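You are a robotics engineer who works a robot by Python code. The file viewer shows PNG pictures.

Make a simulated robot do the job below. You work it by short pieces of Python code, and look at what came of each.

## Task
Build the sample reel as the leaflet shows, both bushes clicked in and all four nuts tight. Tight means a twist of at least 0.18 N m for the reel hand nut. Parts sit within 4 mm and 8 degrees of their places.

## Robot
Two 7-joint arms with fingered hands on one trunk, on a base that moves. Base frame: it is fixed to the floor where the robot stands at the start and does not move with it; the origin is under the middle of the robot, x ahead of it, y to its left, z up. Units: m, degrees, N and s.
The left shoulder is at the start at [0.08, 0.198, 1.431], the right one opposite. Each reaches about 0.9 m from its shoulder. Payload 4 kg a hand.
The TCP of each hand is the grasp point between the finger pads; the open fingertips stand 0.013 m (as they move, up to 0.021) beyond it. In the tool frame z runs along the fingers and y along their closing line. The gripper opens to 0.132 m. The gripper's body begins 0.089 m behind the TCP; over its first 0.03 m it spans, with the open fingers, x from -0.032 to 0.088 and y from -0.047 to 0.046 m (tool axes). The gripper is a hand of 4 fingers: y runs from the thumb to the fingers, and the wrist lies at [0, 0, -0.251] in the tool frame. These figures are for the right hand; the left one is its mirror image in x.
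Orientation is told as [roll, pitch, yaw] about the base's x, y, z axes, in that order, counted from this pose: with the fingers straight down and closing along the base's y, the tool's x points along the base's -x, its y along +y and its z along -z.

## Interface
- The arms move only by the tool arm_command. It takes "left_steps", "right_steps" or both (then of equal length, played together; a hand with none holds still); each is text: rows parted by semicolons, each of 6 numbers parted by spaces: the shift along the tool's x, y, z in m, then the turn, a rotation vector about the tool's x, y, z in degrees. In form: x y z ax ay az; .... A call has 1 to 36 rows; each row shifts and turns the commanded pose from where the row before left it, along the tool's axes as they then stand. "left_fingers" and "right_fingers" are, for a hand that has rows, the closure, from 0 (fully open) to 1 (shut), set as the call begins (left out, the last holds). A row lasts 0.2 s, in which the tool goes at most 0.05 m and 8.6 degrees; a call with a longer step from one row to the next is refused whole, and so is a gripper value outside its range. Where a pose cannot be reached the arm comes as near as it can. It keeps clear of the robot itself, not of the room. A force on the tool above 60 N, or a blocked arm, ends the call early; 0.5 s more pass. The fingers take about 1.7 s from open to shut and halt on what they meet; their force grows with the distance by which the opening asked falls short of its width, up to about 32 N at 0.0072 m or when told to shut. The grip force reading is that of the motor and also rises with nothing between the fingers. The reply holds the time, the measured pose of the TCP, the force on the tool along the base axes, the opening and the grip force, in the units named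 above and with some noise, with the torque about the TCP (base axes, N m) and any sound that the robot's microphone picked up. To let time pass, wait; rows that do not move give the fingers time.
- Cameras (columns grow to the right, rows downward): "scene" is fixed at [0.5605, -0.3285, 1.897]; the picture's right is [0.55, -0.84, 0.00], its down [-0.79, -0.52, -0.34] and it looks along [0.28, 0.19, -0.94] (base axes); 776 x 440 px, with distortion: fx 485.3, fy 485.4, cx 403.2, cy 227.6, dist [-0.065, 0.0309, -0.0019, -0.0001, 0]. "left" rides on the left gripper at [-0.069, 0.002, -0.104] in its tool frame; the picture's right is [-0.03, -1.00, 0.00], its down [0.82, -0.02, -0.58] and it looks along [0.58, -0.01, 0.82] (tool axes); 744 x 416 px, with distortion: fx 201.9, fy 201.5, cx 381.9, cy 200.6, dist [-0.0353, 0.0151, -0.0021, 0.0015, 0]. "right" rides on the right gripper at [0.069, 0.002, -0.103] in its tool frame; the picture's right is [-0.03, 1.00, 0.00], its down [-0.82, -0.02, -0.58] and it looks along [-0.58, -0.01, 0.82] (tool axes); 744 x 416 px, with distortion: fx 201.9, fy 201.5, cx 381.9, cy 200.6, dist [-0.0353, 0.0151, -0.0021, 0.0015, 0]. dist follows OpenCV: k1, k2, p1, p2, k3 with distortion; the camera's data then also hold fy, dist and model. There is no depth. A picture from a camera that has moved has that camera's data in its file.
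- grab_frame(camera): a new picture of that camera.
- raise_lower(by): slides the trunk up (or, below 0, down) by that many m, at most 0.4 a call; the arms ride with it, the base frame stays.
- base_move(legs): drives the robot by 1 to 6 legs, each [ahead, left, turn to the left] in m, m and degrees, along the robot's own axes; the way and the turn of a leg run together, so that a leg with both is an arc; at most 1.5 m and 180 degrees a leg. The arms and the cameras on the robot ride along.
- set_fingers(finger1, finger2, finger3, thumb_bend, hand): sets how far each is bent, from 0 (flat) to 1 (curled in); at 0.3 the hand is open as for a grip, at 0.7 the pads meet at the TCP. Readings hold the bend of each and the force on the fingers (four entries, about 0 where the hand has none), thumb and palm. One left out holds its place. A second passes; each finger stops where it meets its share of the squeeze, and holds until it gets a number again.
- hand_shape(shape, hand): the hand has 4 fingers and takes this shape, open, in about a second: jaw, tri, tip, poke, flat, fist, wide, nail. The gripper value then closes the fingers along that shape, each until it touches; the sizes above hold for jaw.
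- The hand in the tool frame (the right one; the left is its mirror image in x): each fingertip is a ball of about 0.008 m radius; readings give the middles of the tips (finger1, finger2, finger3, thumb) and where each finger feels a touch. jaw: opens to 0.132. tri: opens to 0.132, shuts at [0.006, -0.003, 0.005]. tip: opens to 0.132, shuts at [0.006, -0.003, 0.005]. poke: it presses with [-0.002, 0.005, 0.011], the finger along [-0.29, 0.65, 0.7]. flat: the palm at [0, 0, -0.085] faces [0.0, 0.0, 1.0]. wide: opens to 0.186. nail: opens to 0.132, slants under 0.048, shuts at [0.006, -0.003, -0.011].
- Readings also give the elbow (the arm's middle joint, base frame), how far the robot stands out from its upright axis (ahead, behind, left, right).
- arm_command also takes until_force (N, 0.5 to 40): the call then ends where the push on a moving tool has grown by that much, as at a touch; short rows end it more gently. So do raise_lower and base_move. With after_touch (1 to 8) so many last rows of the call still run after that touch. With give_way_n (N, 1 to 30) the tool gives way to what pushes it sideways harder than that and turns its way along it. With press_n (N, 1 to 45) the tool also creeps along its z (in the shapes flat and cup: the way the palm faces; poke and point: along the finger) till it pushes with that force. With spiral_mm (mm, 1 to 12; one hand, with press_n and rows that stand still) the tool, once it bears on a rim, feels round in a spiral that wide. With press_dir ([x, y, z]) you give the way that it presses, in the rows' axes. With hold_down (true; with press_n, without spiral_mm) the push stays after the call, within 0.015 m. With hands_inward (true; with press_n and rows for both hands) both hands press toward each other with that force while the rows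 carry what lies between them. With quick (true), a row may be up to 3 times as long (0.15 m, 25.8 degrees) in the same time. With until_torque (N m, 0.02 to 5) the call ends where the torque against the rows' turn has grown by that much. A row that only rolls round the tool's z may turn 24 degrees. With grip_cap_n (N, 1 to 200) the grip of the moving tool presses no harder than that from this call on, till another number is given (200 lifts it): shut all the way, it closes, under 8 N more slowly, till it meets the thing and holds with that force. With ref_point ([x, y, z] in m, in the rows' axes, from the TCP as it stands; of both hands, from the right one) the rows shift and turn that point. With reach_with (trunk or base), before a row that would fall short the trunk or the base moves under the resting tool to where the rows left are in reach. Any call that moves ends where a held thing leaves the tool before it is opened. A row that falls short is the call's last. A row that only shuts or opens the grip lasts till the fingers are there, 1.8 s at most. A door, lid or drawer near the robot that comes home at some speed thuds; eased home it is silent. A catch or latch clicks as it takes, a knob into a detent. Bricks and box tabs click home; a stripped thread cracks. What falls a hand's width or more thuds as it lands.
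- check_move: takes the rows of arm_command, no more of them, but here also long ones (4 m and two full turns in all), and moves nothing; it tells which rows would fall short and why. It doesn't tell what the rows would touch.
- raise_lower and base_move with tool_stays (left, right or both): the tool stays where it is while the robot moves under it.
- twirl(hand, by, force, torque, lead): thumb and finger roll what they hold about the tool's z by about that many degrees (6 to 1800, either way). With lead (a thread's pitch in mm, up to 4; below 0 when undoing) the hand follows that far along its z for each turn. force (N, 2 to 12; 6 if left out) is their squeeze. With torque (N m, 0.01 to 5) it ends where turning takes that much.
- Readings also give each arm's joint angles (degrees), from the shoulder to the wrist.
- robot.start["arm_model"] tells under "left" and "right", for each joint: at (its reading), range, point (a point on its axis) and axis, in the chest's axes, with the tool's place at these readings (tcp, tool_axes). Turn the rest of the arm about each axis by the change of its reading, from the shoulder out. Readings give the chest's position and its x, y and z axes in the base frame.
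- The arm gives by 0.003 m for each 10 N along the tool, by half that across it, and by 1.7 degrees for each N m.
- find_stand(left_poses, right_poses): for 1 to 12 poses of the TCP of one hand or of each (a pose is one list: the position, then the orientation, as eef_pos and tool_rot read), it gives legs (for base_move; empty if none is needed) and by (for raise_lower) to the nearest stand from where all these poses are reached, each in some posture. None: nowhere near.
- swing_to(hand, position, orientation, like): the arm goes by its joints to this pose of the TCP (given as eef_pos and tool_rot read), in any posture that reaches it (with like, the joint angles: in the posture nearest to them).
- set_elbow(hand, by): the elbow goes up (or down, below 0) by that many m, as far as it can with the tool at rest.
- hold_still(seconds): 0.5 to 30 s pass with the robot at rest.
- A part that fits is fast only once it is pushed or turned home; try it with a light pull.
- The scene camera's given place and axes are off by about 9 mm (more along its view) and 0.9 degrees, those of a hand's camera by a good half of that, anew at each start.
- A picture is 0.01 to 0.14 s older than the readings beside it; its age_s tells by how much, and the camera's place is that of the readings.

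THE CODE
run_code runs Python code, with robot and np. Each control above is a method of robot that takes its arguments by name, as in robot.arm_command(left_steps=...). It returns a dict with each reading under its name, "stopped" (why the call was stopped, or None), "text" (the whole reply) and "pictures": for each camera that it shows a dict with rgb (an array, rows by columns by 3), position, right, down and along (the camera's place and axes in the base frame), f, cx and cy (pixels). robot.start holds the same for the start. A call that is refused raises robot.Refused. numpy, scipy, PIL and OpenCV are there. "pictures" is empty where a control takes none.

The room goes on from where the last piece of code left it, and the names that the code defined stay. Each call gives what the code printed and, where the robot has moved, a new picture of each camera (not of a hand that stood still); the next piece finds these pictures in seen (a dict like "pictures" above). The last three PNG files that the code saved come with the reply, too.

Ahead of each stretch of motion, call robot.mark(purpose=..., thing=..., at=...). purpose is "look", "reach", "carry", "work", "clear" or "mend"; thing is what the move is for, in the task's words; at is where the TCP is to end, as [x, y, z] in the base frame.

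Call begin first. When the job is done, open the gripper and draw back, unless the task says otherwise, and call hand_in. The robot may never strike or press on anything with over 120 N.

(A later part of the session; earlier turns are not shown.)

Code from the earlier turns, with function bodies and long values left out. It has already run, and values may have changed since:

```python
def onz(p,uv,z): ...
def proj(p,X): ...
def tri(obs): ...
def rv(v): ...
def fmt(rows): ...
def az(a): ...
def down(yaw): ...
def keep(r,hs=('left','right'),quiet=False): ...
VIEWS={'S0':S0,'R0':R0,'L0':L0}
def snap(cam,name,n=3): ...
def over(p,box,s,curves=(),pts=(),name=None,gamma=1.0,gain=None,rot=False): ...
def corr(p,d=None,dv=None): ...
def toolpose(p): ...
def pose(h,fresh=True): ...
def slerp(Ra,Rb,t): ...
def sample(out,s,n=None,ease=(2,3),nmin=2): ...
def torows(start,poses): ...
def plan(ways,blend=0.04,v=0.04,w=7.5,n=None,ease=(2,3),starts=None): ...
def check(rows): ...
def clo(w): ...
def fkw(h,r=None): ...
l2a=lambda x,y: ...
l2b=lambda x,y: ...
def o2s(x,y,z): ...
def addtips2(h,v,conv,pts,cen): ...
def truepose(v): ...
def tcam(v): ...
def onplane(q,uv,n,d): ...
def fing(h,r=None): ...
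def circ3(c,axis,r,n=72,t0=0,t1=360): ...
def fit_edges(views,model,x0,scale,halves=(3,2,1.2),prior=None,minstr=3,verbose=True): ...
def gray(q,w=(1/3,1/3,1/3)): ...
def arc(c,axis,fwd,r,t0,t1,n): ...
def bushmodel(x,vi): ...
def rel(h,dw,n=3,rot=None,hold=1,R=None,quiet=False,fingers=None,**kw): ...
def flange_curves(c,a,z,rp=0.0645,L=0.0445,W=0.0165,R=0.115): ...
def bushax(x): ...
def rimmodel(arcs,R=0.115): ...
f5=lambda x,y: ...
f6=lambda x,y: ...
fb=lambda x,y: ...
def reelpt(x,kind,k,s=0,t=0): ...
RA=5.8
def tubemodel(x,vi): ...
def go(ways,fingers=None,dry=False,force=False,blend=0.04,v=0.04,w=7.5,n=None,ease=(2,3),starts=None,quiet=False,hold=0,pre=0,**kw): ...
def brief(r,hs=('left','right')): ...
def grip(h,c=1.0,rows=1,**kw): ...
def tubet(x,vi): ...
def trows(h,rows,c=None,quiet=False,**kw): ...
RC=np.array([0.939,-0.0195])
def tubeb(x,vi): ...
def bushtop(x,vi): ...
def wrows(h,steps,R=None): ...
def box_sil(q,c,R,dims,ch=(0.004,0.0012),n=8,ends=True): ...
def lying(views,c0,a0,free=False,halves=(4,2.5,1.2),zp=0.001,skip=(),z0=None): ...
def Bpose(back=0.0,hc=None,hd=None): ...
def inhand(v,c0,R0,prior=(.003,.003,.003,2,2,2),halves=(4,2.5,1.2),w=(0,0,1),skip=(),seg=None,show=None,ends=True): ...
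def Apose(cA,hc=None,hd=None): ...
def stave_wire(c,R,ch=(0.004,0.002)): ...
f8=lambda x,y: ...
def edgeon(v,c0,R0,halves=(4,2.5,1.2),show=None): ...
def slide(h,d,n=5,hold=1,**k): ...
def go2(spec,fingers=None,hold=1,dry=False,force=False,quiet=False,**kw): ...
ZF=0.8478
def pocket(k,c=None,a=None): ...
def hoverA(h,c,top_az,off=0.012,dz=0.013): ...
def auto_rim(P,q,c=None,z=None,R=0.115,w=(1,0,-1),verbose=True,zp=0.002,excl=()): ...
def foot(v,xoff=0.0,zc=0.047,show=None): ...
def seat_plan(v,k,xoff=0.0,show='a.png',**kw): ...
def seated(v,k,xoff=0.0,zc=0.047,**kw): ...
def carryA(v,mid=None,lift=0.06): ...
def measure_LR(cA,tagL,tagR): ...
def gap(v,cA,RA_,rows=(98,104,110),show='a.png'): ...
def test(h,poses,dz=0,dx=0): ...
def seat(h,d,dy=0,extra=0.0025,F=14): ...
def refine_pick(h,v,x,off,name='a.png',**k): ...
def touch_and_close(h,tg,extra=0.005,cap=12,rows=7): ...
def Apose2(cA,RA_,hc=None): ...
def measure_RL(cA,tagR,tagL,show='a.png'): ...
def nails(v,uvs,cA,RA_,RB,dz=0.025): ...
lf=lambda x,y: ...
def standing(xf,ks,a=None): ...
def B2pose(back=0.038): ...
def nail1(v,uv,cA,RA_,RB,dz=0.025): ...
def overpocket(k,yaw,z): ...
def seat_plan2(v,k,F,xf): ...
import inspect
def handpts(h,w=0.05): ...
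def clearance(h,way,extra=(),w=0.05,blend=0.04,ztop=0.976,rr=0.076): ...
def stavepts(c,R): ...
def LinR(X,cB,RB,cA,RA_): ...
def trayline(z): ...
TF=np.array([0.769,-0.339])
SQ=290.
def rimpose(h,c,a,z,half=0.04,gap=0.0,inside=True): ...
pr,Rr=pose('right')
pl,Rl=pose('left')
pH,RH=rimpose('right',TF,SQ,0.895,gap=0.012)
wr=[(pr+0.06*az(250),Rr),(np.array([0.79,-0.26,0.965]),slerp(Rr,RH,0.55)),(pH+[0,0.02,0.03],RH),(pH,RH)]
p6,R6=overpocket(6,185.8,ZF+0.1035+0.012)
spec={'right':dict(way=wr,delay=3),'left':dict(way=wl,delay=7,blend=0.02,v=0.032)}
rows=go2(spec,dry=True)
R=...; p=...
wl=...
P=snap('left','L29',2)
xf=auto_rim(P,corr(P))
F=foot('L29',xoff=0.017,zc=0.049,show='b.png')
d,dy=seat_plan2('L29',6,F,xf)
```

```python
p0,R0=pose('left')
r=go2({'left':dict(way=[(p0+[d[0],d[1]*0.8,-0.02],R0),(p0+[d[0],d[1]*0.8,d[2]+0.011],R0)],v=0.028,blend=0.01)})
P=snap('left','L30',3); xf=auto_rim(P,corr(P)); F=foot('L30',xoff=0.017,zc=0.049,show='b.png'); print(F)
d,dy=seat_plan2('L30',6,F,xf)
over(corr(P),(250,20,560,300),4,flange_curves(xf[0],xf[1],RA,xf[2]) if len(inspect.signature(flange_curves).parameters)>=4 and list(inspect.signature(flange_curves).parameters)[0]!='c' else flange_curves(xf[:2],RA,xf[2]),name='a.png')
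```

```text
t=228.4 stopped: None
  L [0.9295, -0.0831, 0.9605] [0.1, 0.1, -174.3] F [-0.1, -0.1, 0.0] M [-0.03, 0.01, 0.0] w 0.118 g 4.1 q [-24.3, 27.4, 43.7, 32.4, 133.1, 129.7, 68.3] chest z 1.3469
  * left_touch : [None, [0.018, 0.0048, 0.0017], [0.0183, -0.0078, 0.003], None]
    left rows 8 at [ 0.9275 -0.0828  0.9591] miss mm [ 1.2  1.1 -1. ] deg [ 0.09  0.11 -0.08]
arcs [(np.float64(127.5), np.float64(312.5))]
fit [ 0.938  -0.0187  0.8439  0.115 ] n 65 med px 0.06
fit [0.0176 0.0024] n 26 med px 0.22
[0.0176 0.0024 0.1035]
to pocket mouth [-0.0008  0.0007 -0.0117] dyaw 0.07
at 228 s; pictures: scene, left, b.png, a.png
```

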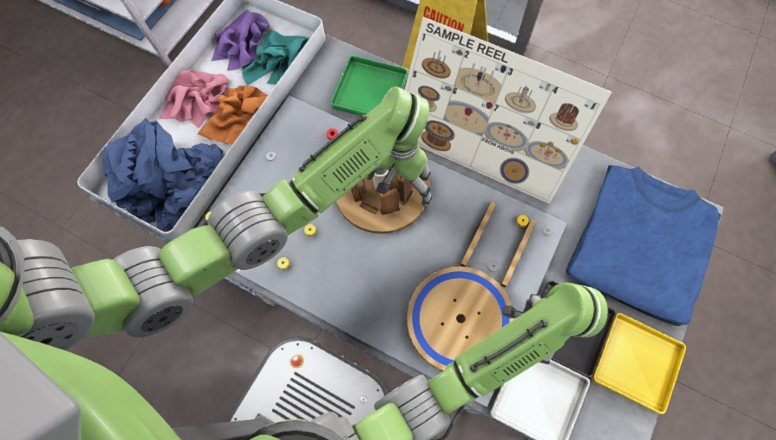

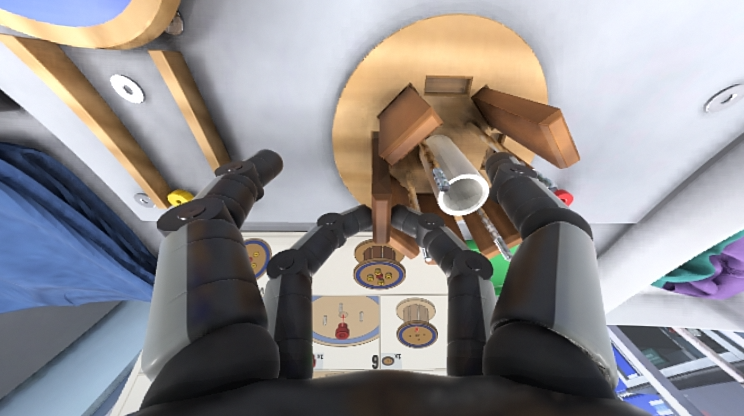

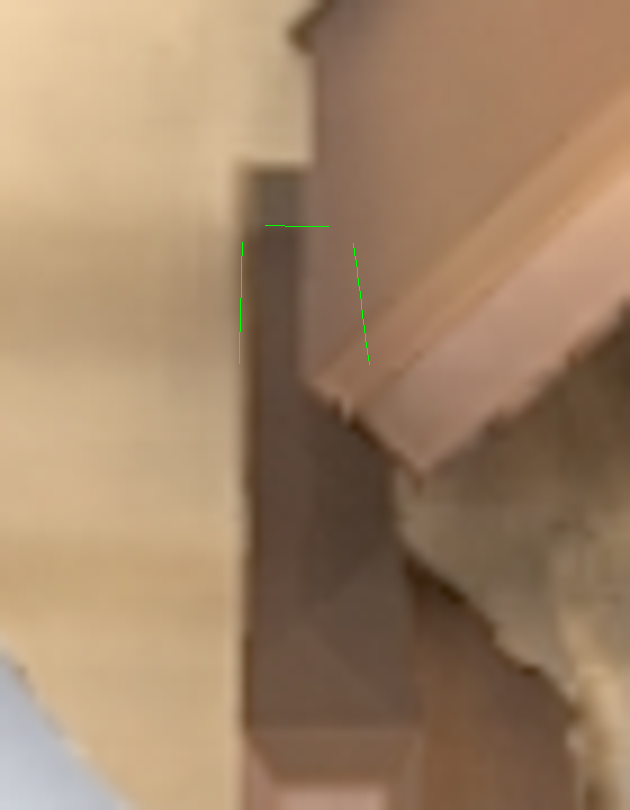

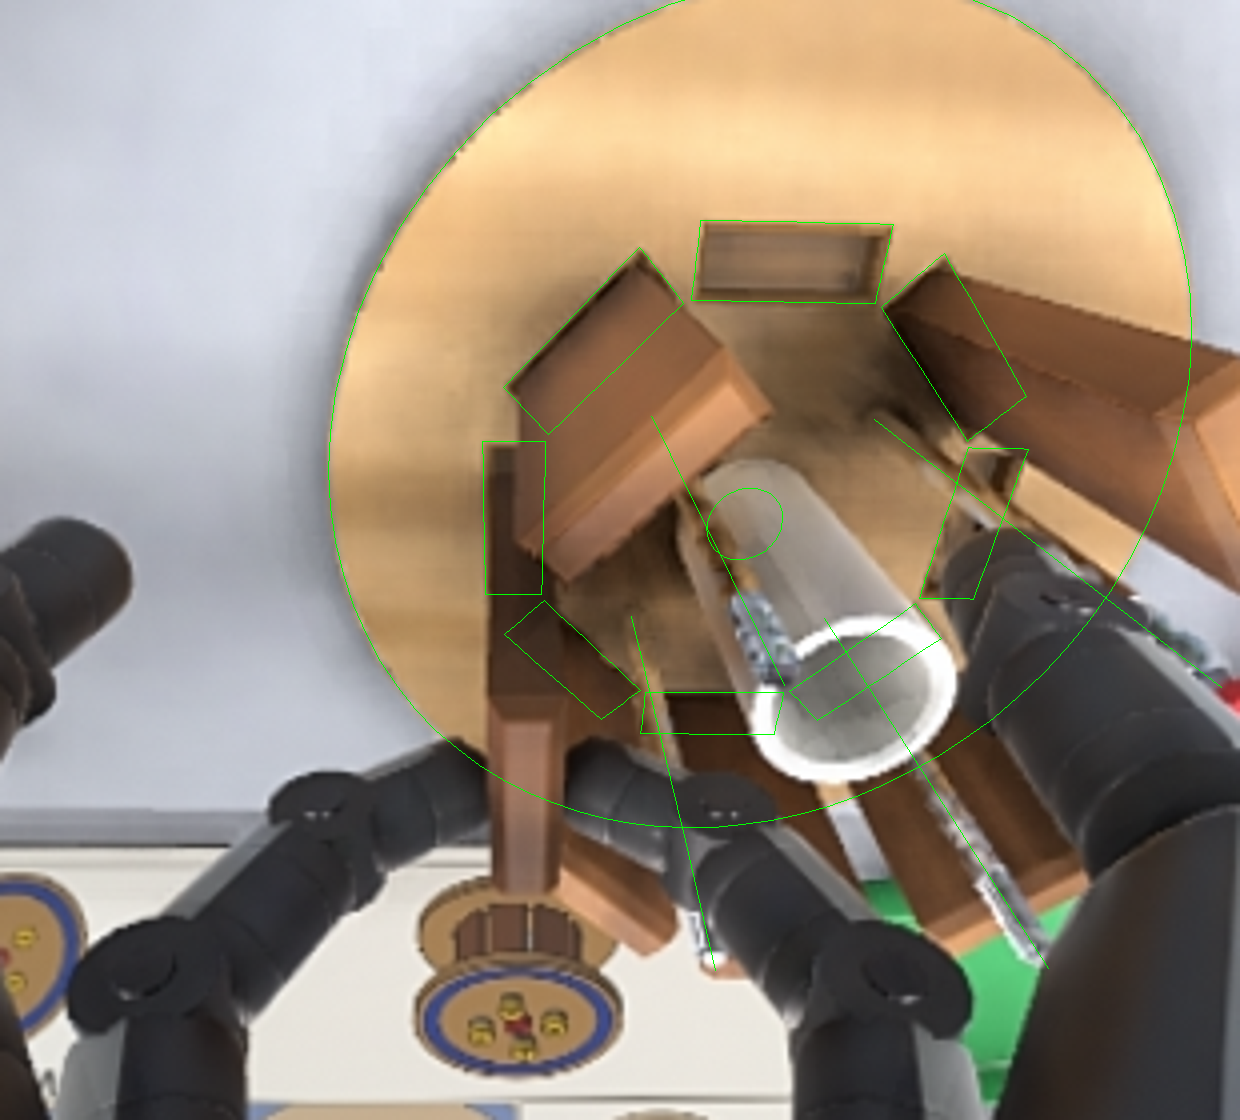

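```python
F=np.array([0.0177,0.0012,0.1035]); d,dy=seat_plan2('L30',6,F,xf)
r=seat('left',d,dy,extra=0.002); fing('left')
P=snap('left','L31',3); t=seated('L31',6,xoff=0.0177,zc=0.049); xf=auto_rim(P,corr(P),verbose=False)
over(corr(P),(250,20,620,320),3.5,standing(xf,[6,5,3]),name='a.png')
```

```text
to pocket mouth [-0.0007 -0.0005 -0.0117] dyaw 0.07
t=230.0 stopped: None
  L [0.9274, -0.0829, 0.9409] [0.1, 0.3, -174.3] F [0.3, 0.3, 2.0] M [0.0, -0.07, 0.04] w 0.118 g 4.6 q [-24.4, 27.4, 40.5, 33.7, 135.3, 126.2, 70.6] chest z 1.347
  * left_touch : [None, [0.0178, 0.0051, 0.0017], [0.018, -0.0074, 0.0025], None]
moved [-0.0006 -0.0007 -0.0195] depth in pocket 0.0079
  tips [[-0.0181, 0.0645, 0.005], [0.019, 0.0117, 0.0021], [0.0183, -0.013, 0.0024], [-0.019, -0.0692, 0.0048]] bend [0.36, 0.69, 0.68, 0.37] ff [0.0, 4.5, 4.4, 0.0, 0.0, 0.1]
flange [ 0.9379 -0.0183  0.8455] stave top rel pocket mouth [0.0002 0.0005 0.0996]
at 230 s; pictures: scene, left, a.png
```

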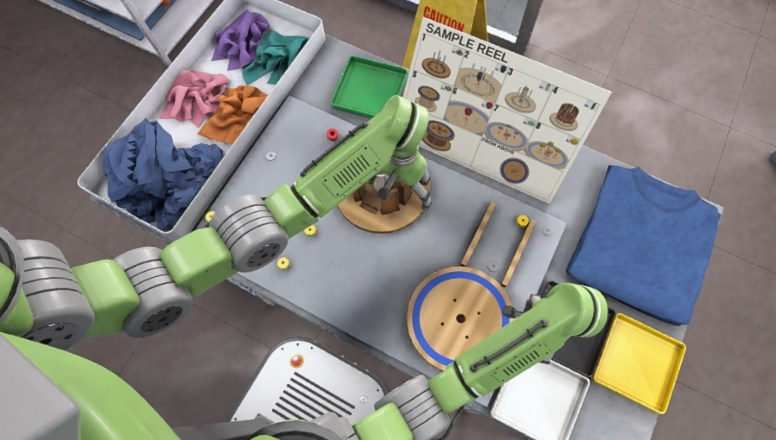

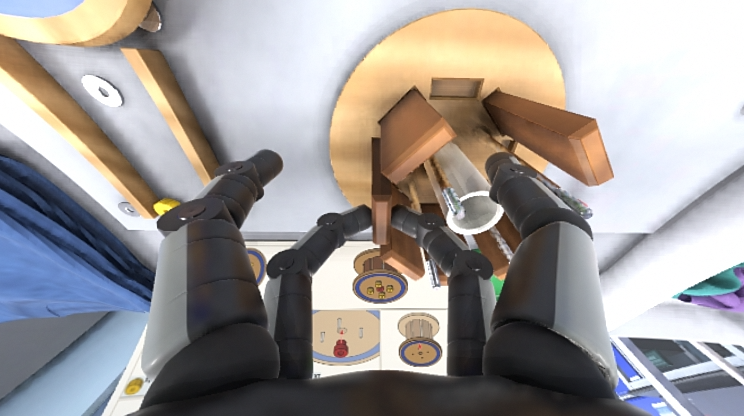

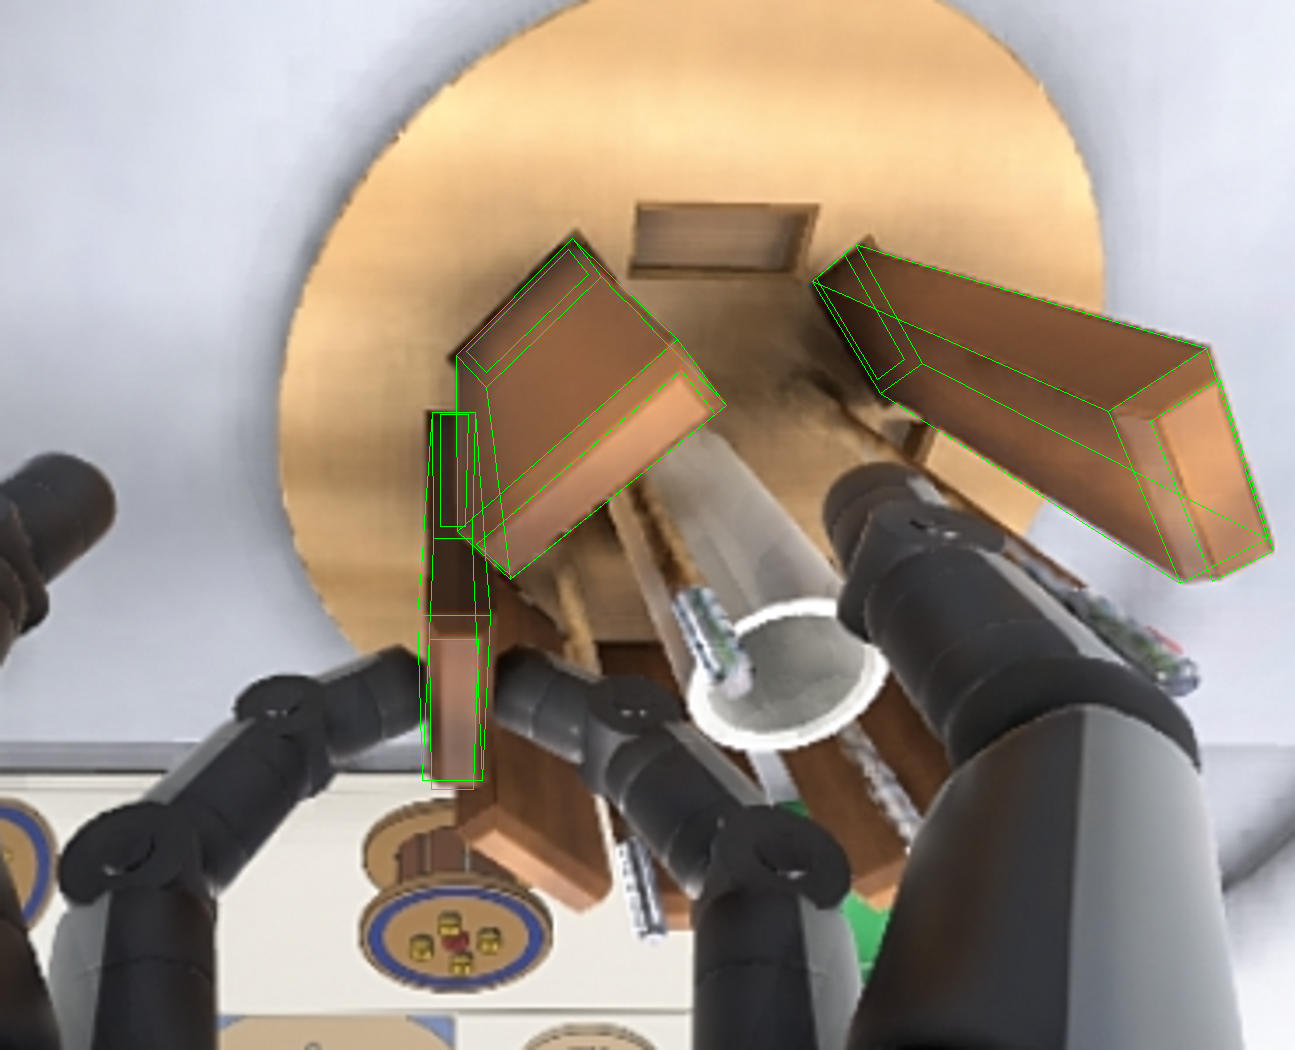

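```python
pHl,RHl=rimpose('left',TF,SQ-180,0.895,gap=0.012,inside=False)
BT=np.array([0.945,-0.328])
pl,Rl=pose('left')
def seq(h,a,ins): return [rimpose(h,c,a,z,inside=ins) for c,z in ((TF,0.856),(TF,0.895),(BT,0.895),(BT,0.866))]
print(test('left',[(pl+[0,0,0.06],Rl),(np.array([0.82,-0.16,0.99]),down(150)),(pHl,RHl)]+seq('left',SQ-180,False)))
print(test('right',seq('right',SQ,True)))
robot.mark(purpose='clear',thing='stave',at=list(map(float,pl+[0,0,0.06])))
r=keep(robot.set_fingers(hand='left',finger2=0.62,finger3=0.62),hs=('left',),quiet=True)
r=trows('left',wrows('left',[[0,0,0.012],[0,0,0.024],[0,0,0.024]]),quiet=True)
robot.mark(purpose='reach',thing='top flange',at=list(map(float,pHl-[0,0,0.039])))
p1,R1=pose('left')
way=[(np.array([0.83,-0.16,1.0]),down(155)),(pHl+[0.01,0,0.03],RHl),(pHl,RHl)]
print(clearance('left',way,w=0.1))
r=go2({'left':dict(way=way)},fingers={'left':clo(0.064)}); fing('left'); fing('right')
PL=snap('left','L32',3); PR=snap('right','R53',3)
```

```text
every row is in reach
every row is in reach
(np.float64(0.0104), np.float64(0.882))
t=236.1 stopped: None
  L [0.7201, -0.2008, 0.896] [0.0, 0.2, 109.8] F [-0.7, 0.3, -0.4] M [0.02, -0.05, -0.03] w 0.0636 g 0.0 q [-48.6, -10.7, 67.7, 43.9, 135.9, 125.3, 19.5] chest z 1.3514
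    left rows 15 at [ 0.7205 -0.2006  0.896 ] miss mm [1.6 0.9 1. ] deg [-0.12 -0.2  -0.08]
  tips [[-0.0182, 0.0405, 0.0047], [0.0176, 0.0401, 0.0055], [0.0175, -0.0395, 0.0043], [-0.0196, -0.0404, 0.0042]] bend [0.51, 0.51, 0.51, 0.51] ff [0.0, 0.0, 0.0, 0.0, 0.1, 0.0]
  tips [[0.0179, 0.04, 0.0044], [-0.018, 0.0402, 0.0046], [-0.0172, -0.0388, 0.0051], [0.0178, -0.0401, 0.0048]] bend [0.51, 0.51, 0.51, 0.51] ff [0.1, 0.0, 0.0, 0.0, 0.0, 0.2]
at 236 s; pictures: scene, left
```

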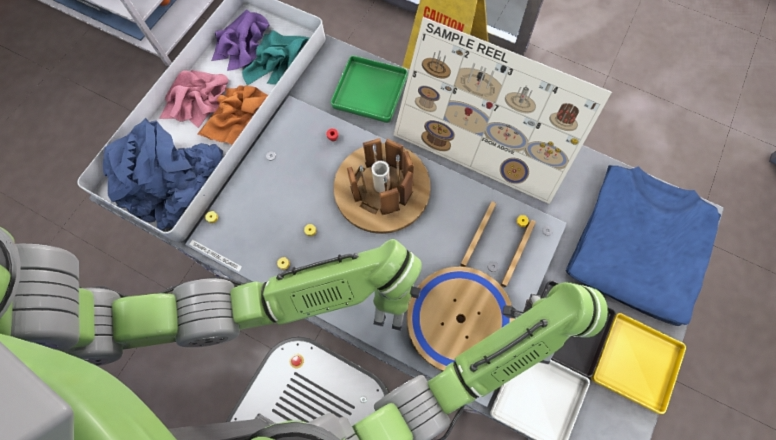

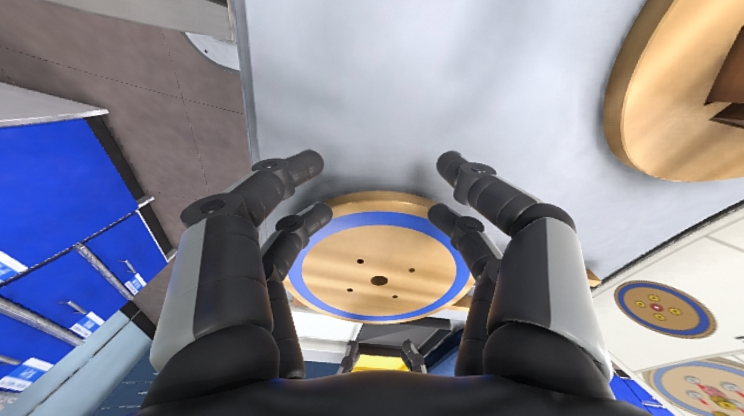

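```python
def ringpts(x,r,A):
    R=rv([x[3],x[4],0]); return x[:3]+np.array([R@(r*az(a)) for a in A])
def ringfit(q,P,c,z,radii=None,tilt=0.5,zp=0.01,halves=(5,3,1.5),rp=1e-6,verbose=True):
    ri,ro=radii or RING; g=gray(P,(1,0,-1)); x=np.r_[c[:2],z,0,0,ri,ro]
    for it in range(2):
        A=np.arange(0,360,2.); good=[]
        for a in A:
            us=[proj(q,ringpts(x,r,[a])[0]) for r in(x[5]-0.008,0.5*(x[5]+x[6]),x[6]+0.006)]
            if not all(3<u[0]<g.shape[1]-4 and 3<u[1]<g.shape[0]-4 for u in us): continue
            cs=[P['rgb'][int(round(u[1])),int(round(u[0]))].astype(float) for u in us]
            if cs[1][2]-cs[1][0]>30 and cs[0][0]-cs[0][2]>25 and (cs[2][0]-cs[2][2]>10): good.append(a)
        good=np.array(good); runs=[r_[1:-1] for r_ in np.split(good,np.where(np.diff(good)>2.5)[0]+1) if len(r_)>5]
        m=lambda x,vi:[(ringpts(x,x[k],r_),0) for r_ in runs for k in(5,6)]
        x=fit_edges([(q,g)],m,x,[.001]*3+[1,1,.001,.001],halves=halves if it==0 else halves[-2:],prior=[.02,.02,zp,tilt,tilt,rp,rp],verbose=verbose and it==1)
    if verbose: print('  arcs',[(r_[0],r_[-1]) for r_ in runs])
    return x
RING=(0.0885,0.1035)
S=snap('scene','S5',4); xs=ringfit(corr(S),S,TF,0.859,tilt=1e-4,zp=1e-6,rp=0.01,halves=(2,1.5,1))
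RING=(xs[5],xs[6])
xl=ringfit(corr(PL),PL,TF,0.857); xr=ringfit(corr(PR),PR,TF,0.860)
def ringcurves(x,dz=0.016):
    A=np.arange(0,361,3.); x2=x.copy(); x2[2]-=dz
    return [ringpts(x,r,A) for r in(x[5],x[6],0.115)]+[ringpts(x2,0.115,A)]
over(corr(PL),(250,160,520,345),4,ringcurves(xl),name='a.png'); over(corr(PR),(130,0,620,200),3,ringcurves(xr),name='b.png')
for h,P,x in(('left',PL,xl),('right',PR,xr)):
    p,R=toolpose(P); print(h,p,'flange in tool',R.T@(x[:3]-p))
```

```text
fit [ 0.7693 -0.3382  0.859  -0.      0.      0.0883  0.1041] n 233 med px 0.01
  arcs [(np.float64(2.0), np.float64(84.0)), (np.float64(102.0), np.float64(196.0)), (np.float64(296.0), np.float64(302.0)), (np.float64(320.0), np.float64(356.0))]
fit [ 0.7697 -0.3359  0.8607 -0.0981 -0.0146  0.0883  0.1041] n 229 med px 0.03
  arcs [(np.float64(2.0), np.float64(22.0)), (np.float64(90.0), np.float64(130.0)), (np.float64(200.0), np.float64(356.0))]
fit [ 0.768  -0.3372  0.8592 -0.7119 -0.3492  0.0883  0.1041] n 81 med px 0.03
  arcs [(np.float64(252.0), np.float64(324.0))]
left [ 0.7205 -0.2006  0.896 ] flange in tool [ 0.1438 -0.      0.0357]
right [ 0.8203 -0.477   0.8895] flange in tool [ 0.1491 -0.0021  0.0312]
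at 236 s; pictures: a.png, b.png
```

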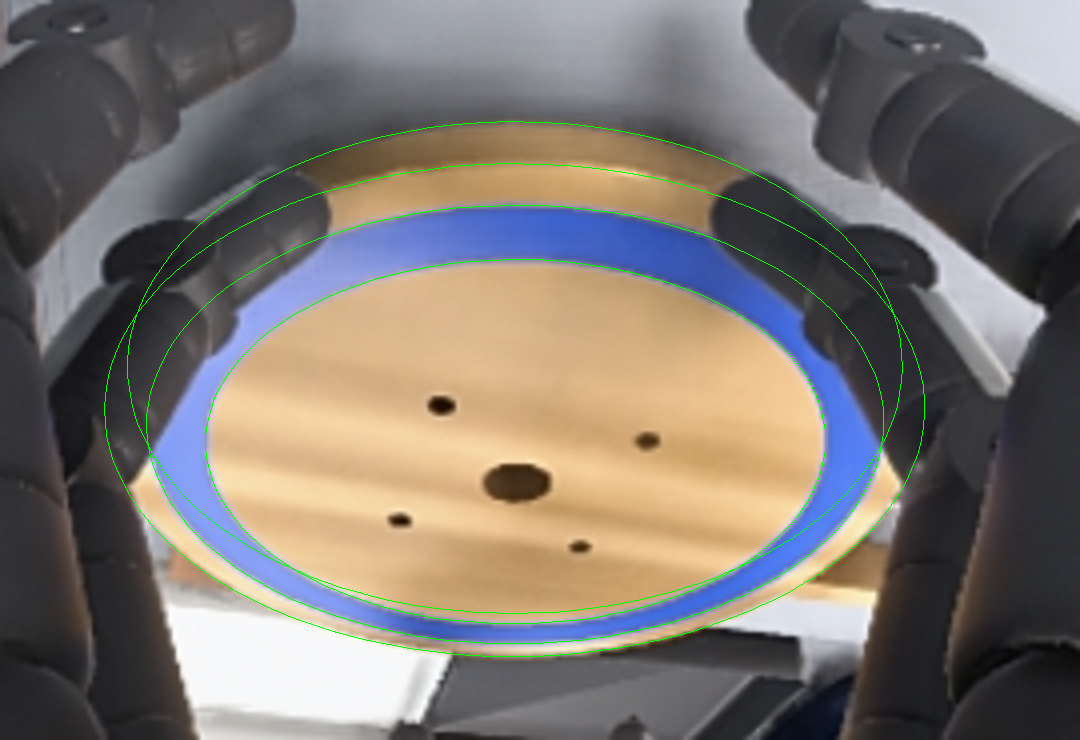

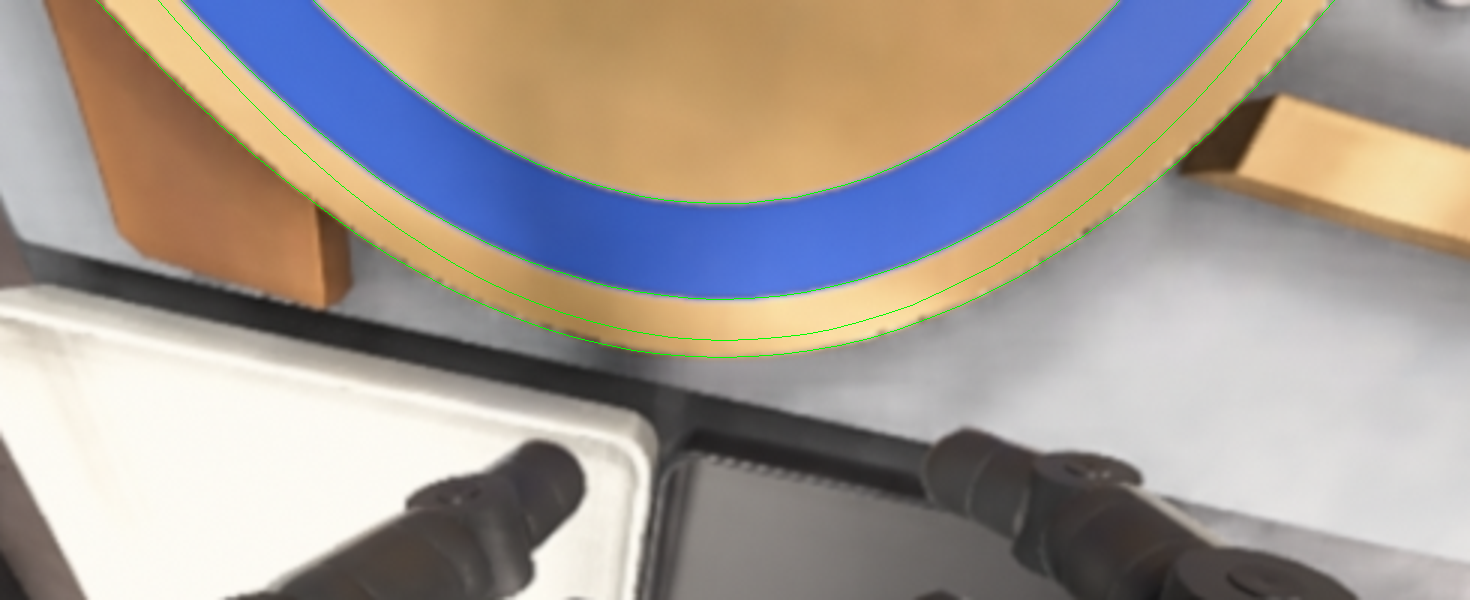

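```python
qs=corr(S); qr=corr(PR)
# outer left edge of the white tray seen by the right camera, cast on several heights, drawn into the scene picture
e=[(130+30/3,287/3),(130+620/3,406/3)]
cs=[np.linspace(onz(qr,np.array(e[0]),z),onz(qr,np.array(e[1]),z),10) for z in (0.82,0.83,0.84,0.85)]
print([c[[0,-1]].round(4).tolist() for c in cs])
over(qs,(480,330,550,420),10,cs,name='a.png')
print(np.array([ringpts(xr,0.115,[290])[0],ringpts(xl,0.115,[110])[0]]))
```

```text
[[[0.6325, -0.495, 0.82], [0.7813, -0.4777, 0.82]], [[0.6423, -0.4904, 0.83], [0.7824, -0.4741, 0.83]], [[0.6521, -0.4857, 0.84], [0.7835, -0.4705, 0.84]], [[0.6619, -0.4811, 0.85], [0.7846, -0.4669, 0.85]]]
[[ 0.8073 -0.4453  0.8608]
 [ 0.7303 -0.2278  0.8605]]
at 236 s; pictures: a.png
```

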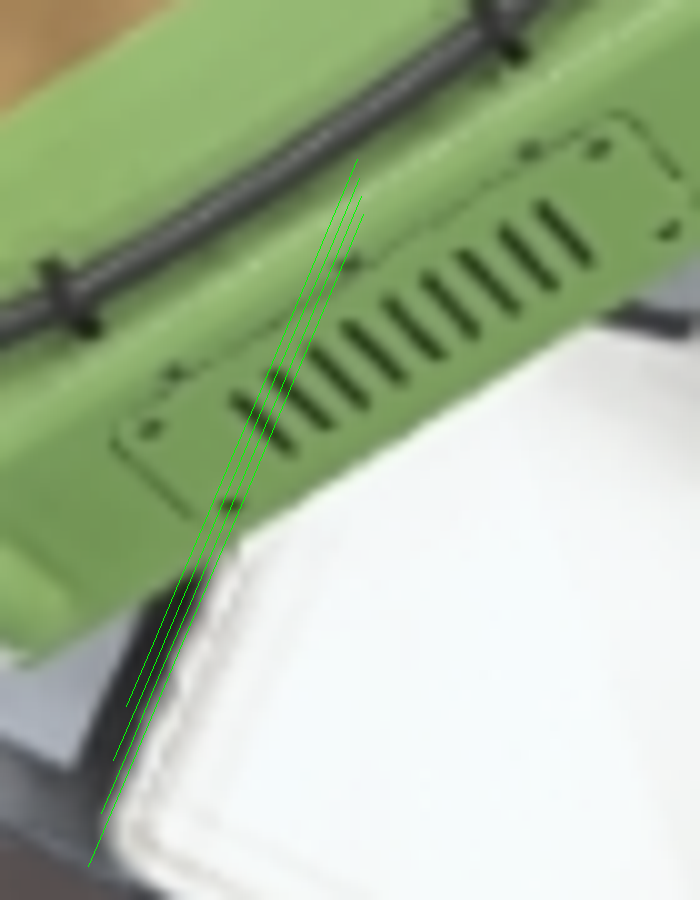

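```python
over(corr(VIEWS['S4']),(485,270,645,440),6,name='a.png',gamma=1.6); over(qr,(100,85,470,340),4,name='b.png',gamma=1.5)
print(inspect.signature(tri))
```

```text
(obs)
at 236 s; pictures: a.png, b.png
```

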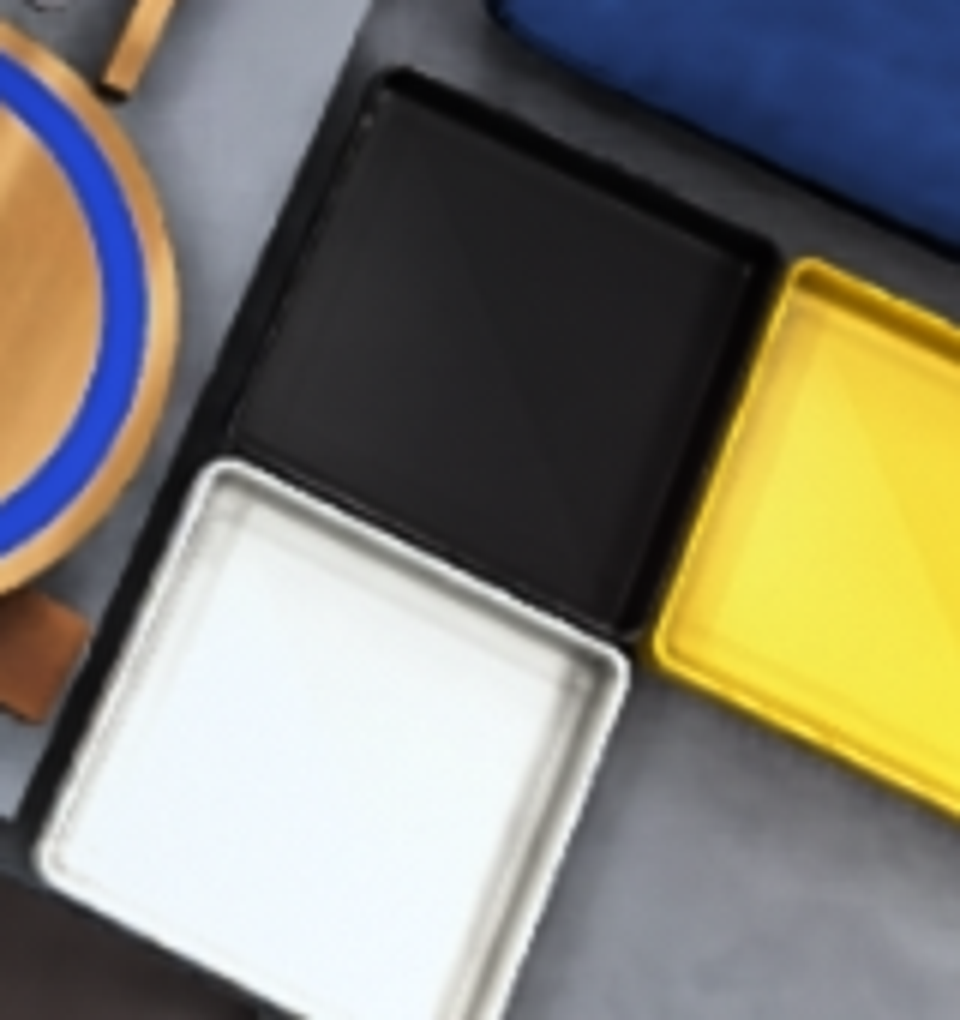

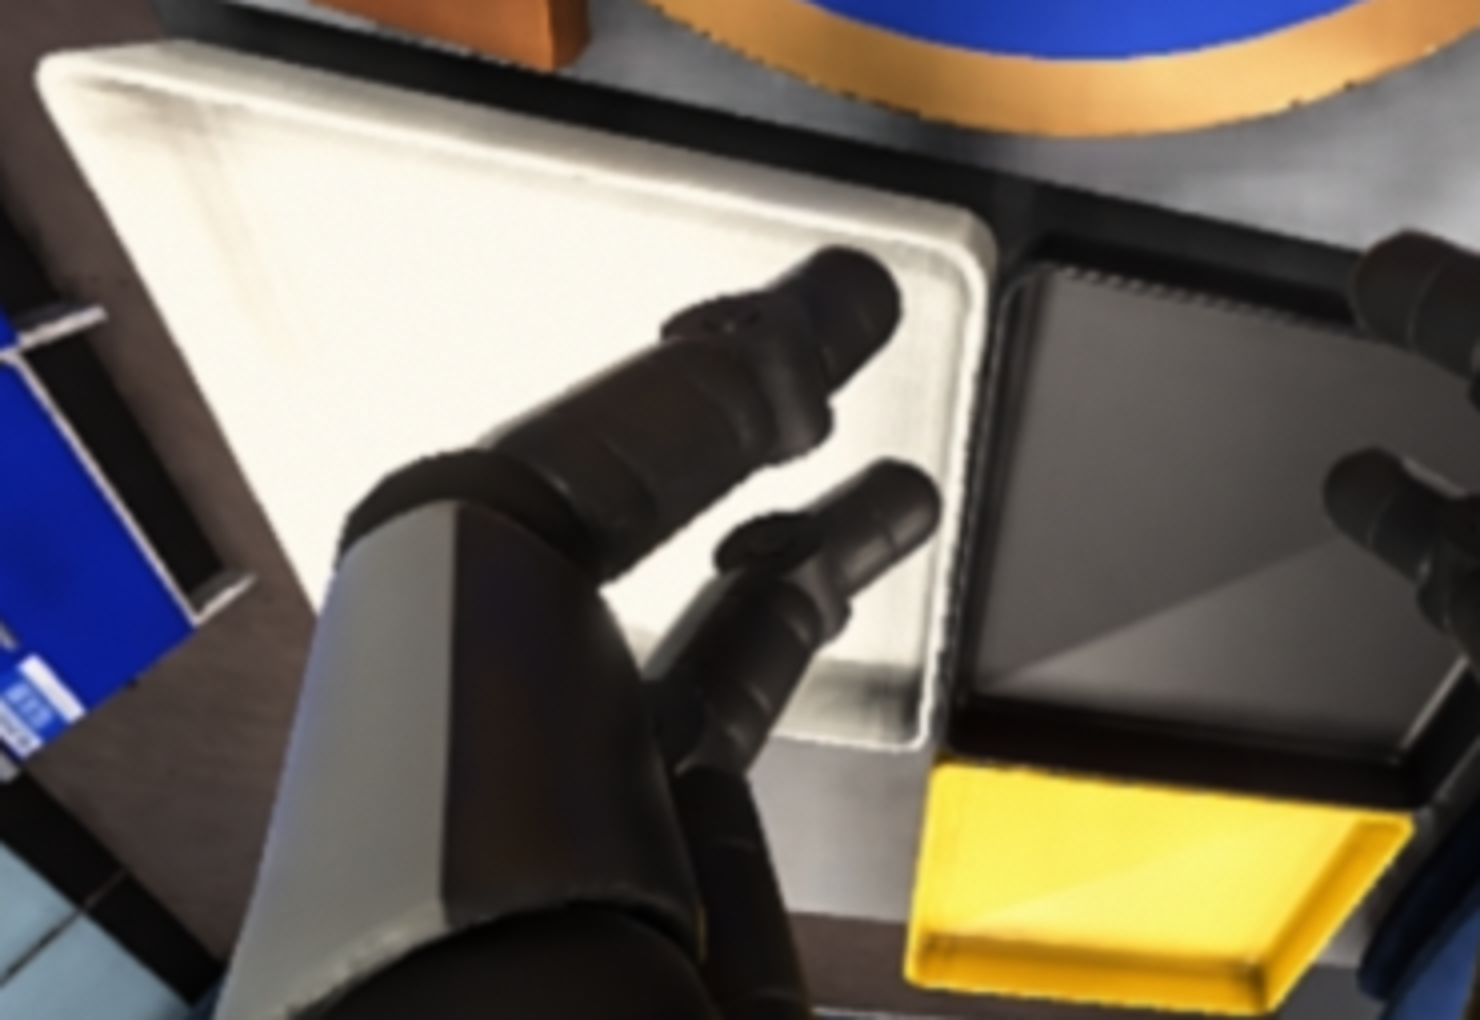

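```python
q4=corr(VIEWS['S4'])
for a,b in (((622,655),(920,742)),((42,872),(48,66)),((210,468),(968,262))):
    ua=np.array([485+(a[0]+.5)/6-.5,270+(a[1]+.5)/6-.5]); ub=np.array([100+(b[0]+.5)/4-.5,85+(b[1]+.5)/4-.5])
    print(tri([(q4,ua),(qr,ub)]))
```

```text
(array([ 0.8079, -0.6316,  0.8429]), [array([-0.5,  0.5]), array([1.1, 0.6])])
(array([ 0.6365, -0.4951,  0.8426]), [array([-0.3, -0.1]), array([0.6, 1. ])])
(array([ 0.7886, -0.4789,  0.8416]), [array([ 0.7, -0.2]), array([-0.9, -1.7])])
at 236 s; pictures: none, as the robot has not moved
```

```python
def both(L,R,**kw):
    return keep(robot.arm_command(left_steps=fmt(L),right_steps=fmt(R),**kw))
def wboth(sl,sr=None,**kw):
    return both(wrows('left',sl),wrows('right',sl if sr is None else sr),**kw)
u=az(SQ)  # from the left hand toward the right hand
Rr=pose('right')[1]
dl=0.0055*u+[0,0,-0.0375]; dr=-0.0108*u+Rr@np.array([0,-0.0021,0])+[0,0,-0.031]
wz=np.array([0.16,0.26,0.24,0.18,0.11,0.05]); wx=np.array([0.35,0.35,0.2,0.1,0,0])
f=lambda d:[[d[0]*a,d[1]*a,d[2]*b] for a,b in zip(wx,wz)]
r=wboth(f(dl),f(dr),until_force=3)
print(pose('left')[0],pose('right')[0])
PL=snap('left','L33',2); PR=snap('right','R54',2)
xl=ringfit(corr(PL),PL,xl[:2],xl[2],tilt=0.2); xr=ringfit(corr(PR),PR,xr[:2],0.8605,tilt=0.2)
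for h,P,x in(('left',PL,xl),('right',PR,xr)):
    p,R=toolpose(P); print(h,p,'flange in tool',R.T@(x[:3]-p))
```

```text
t=238.2 stopped: None
  L [0.7224, -0.2058, 0.8576] [-0.2, 0.3, 109.9] F [0.7, -0.5, -0.1] M [-0.01, 0.01, 0.01] w 0.0636 g 0.1 q [-48.9, -7.7, 60.4, 43.8, 139.9, 118.5, 23.9] chest z 1.3514
  R [0.8168, -0.4664, 0.859] [0.0, 0.5, -70.3] F [0.0, 0.0, 0.3] M [-0.06, -0.01, -0.04] w 0.0633 g 0.0 q [29.8, -1.9, 33.6, 74.7, 51.2, -135.7, 6.3] chest z 1.3514
[ 0.7219 -0.2069  0.8561] [ 0.8159 -0.4673  0.8602]
fit [ 0.7686 -0.3374  0.858   0.0171 -0.0219  0.0883  0.1041] n 189 med px 0.02
  arcs [(np.float64(82.0), np.float64(136.0)), (np.float64(230.0), np.float64(354.0))]
fit [ 0.769  -0.337   0.8595 -0.6882 -0.2484  0.0883  0.1041] n 93 med px 0.10
  arcs [(np.float64(246.0), np.float64(330.0))]
left [ 0.7219 -0.2069  0.8561] flange in tool [ 0.1385  0.0007 -0.0017]
right [ 0.8159 -0.4673  0.8602] flange in tool [ 0.1385 -0.      0.0017]
at 238 s; pictures: scene, right, left
```

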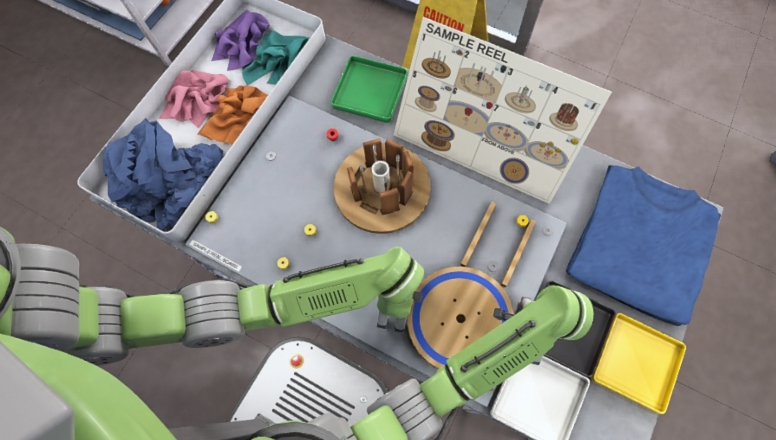

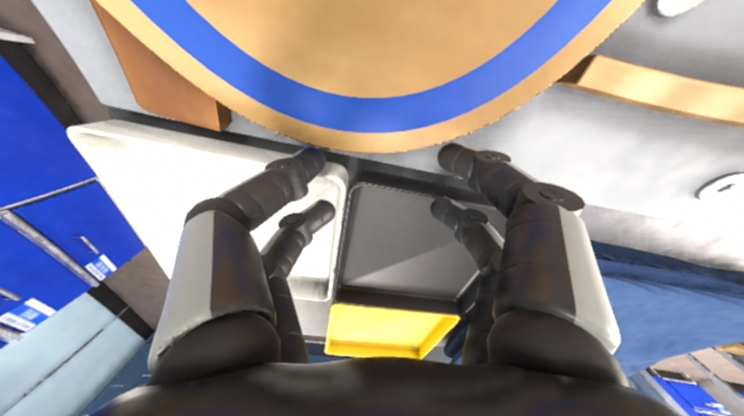

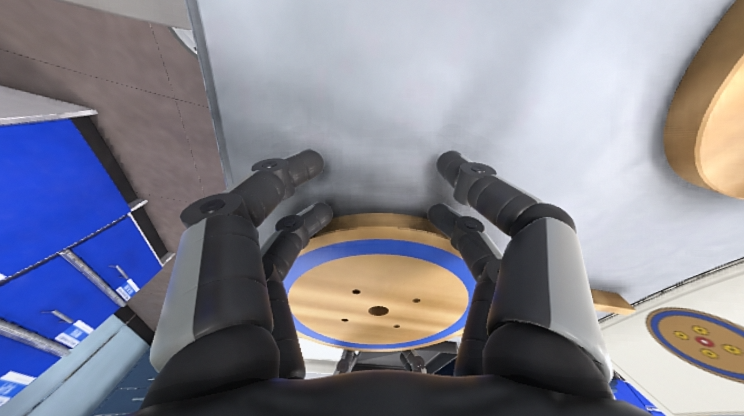

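```python
robot.mark(purpose='carry',thing='top flange',at=[0.899,-0.202,0.868])
st4=[0.003,0.002,0.0015,0.0015]
r=wboth([s*u for s in st4]+[[0,0,0]]*2,[-s*u+[0,0,-0.0005*(i<2)] for i,s in enumerate(st4)]+[[0,0,0]]*2)
fing('left'); fing('right')
```

```text
t=239.6 stopped: None
  L [0.7228, -0.2123, 0.8567] [-0.1, 0.0, 109.9] F [-1.5, 5.8, 0.8] M [-0.01, 0.02, -0.08] w 0.0642 g 0.0 q [-49.3, -5.8, 59.1, 42.7, 140.1, 118.0, 24.5] chest z 1.3514
  R [0.8139, -0.4613, 0.8581] [0.1, 0.3, -70.4] F [2.9, -6.5, 0.0] M [-0.05, -0.02, 0.01] w 0.0638 g 0.0 q [29.1, -3.0, 34.1, 75.4, 51.0, -135.6, 7.1] chest z 1.3514
  * left_mean force : [-2.28, 5.99, 0.94]
  * left_touch : [None, [0.024, 0.0384, 0.0052], [0.0244, -0.0379, 0.005], None]
  * right_mean force : [2.28, -6.43, 0.97]
  * right_touch : [[0.0241, 0.0383, 0.0049], None, None, [0.0243, -0.0378, 0.0036]]
  tips [[-0.0182, 0.0405, 0.0047], [0.0181, 0.0408, 0.0051], [0.0175, -0.0395, 0.0043], [-0.0196, -0.0404, 0.0042]] bend [0.51, 0.5, 0.5, 0.51] ff [0.0, 3.6, 2.5, 0.1, 0.0, 0.0]
  tips [[0.0179, 0.04, 0.0044], [-0.018, 0.0402, 0.0046], [-0.0172, -0.0388, 0.0051], [0.0178, -0.0401, 0.0048]] bend [0.5, 0.51, 0.51, 0.51] ff [3.6, 0.0, 0.0, 0.0, 3.1, 0.0]
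at 240 s; pictures: scene, right, left
```

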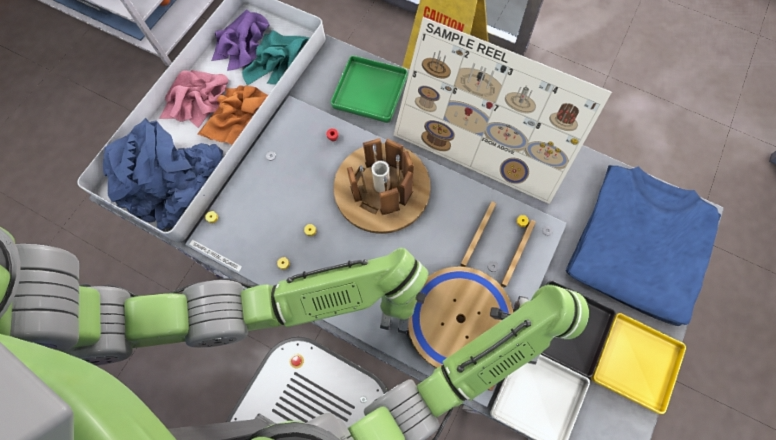

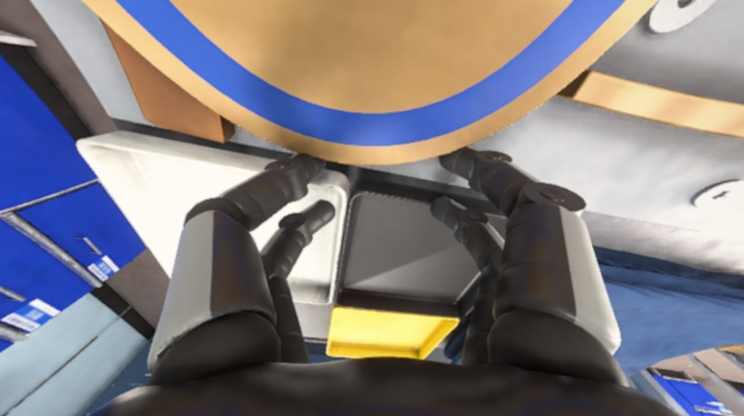

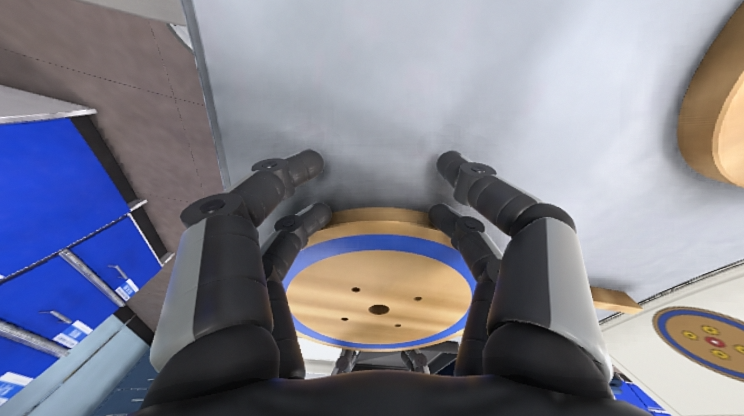

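```python
st4=[0.002,0.0015,0.001]
back=-0.001*az(5)
up=[[0,0,0]]+[back+[0,0,0.002],back+[0,0,0.004],[0,0,0.004],[0,0,0.002]]+[[0,0,0]]*2
r=wboth([s*u for s in st4]+up,[-s*u for s in st4]+up)
fing('left'); fing('right')
PL=snap('left','L34',2); PR=snap('right','R55',2)
xl=ringfit(corr(PL),PL,xl[:2]+back[:2]*2,xl[2]+0.011,tilt=0.5); xr=ringfit(corr(PR),PR,xr[:2]+back[:2]*2,xr[2]+0.011,tilt=0.2)
for h,P,x in(('left',PL,xl),('right',PR,xr)):
    p,R=toolpose(P); print(h,p,'flange in tool',R.T@(x[:3]-p))
```

```text
t=242.1 stopped: None
  L [0.7221, -0.2135, 0.8644] [0.2, -0.8, 109.8] F [-5.5, 16.3, -3.4] M [0.16, 0.0, -0.13] w 0.0644 g 0.1 q [-49.7, -5.7, 60.5, 42.1, 138.6, 120.4, 23.4] chest z 1.3514
  R [0.8107, -0.4604, 0.8715] [-0.1, -0.1, -70.5] F [6.2, -16.3, -3.0] M [-0.15, 0.01, 0.01] w 0.0645 g 0.1 q [28.9, -4.7, 37.2, 76.2, 53.1, -139.1, 9.6] chest z 1.3514
  * left_mean force : [-5.93, 16.02, -2.53]
  * left_touch : [None, [0.0227, 0.0377, 0.0053], [0.0243, -0.0392, 0.0044], None]
  * right_mean force : [6.22, -15.96, -1.75]
  * right_touch : [[0.0225, 0.0386, 0.0055], None, None, [0.0234, -0.0394, 0.0051]]
  tips [[-0.0182, 0.0405, 0.0047], [0.0178, 0.0399, 0.0049], [0.0177, -0.0409, 0.0047], [-0.0196, -0.0404, 0.0042]] bend [0.51, 0.5, 0.5, 0.51] ff [0.0, 10.1, 7.6, 0.1, 0.0, 0.1]
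  tips [[0.0184, 0.0409, 0.0053], [-0.018, 0.0402, 0.0046], [-0.0172, -0.0388, 0.0051], [0.0177, -0.0412, 0.0049]] bend [0.5, 0.51, 0.51, 0.5] ff [8.3, 0.0, 0.1, 0.0, 9.2, 0.0]
fit [ 0.7668 -0.335   0.8687 -1.5711 -0.1823  0.0883  0.1041] n 175 med px 0.02
  arcs [(np.float64(86.0), np.float64(134.0)), (np.float64(234.0), np.float64(350.0))]
fit [ 0.7658 -0.3359  0.8716 -2.2485 -0.3325  0.0883  0.1041] n 105 med px 0.02
  arcs [(np.float64(240.0), np.float64(336.0))]
left [ 0.7222 -0.2118  0.8632] flange in tool [ 0.1309 -0.0002 -0.0074]
right [ 0.81   -0.4597  0.8741] flange in tool [0.1315 0.     0.0021]
at 242 s; pictures: scene, right, left
```

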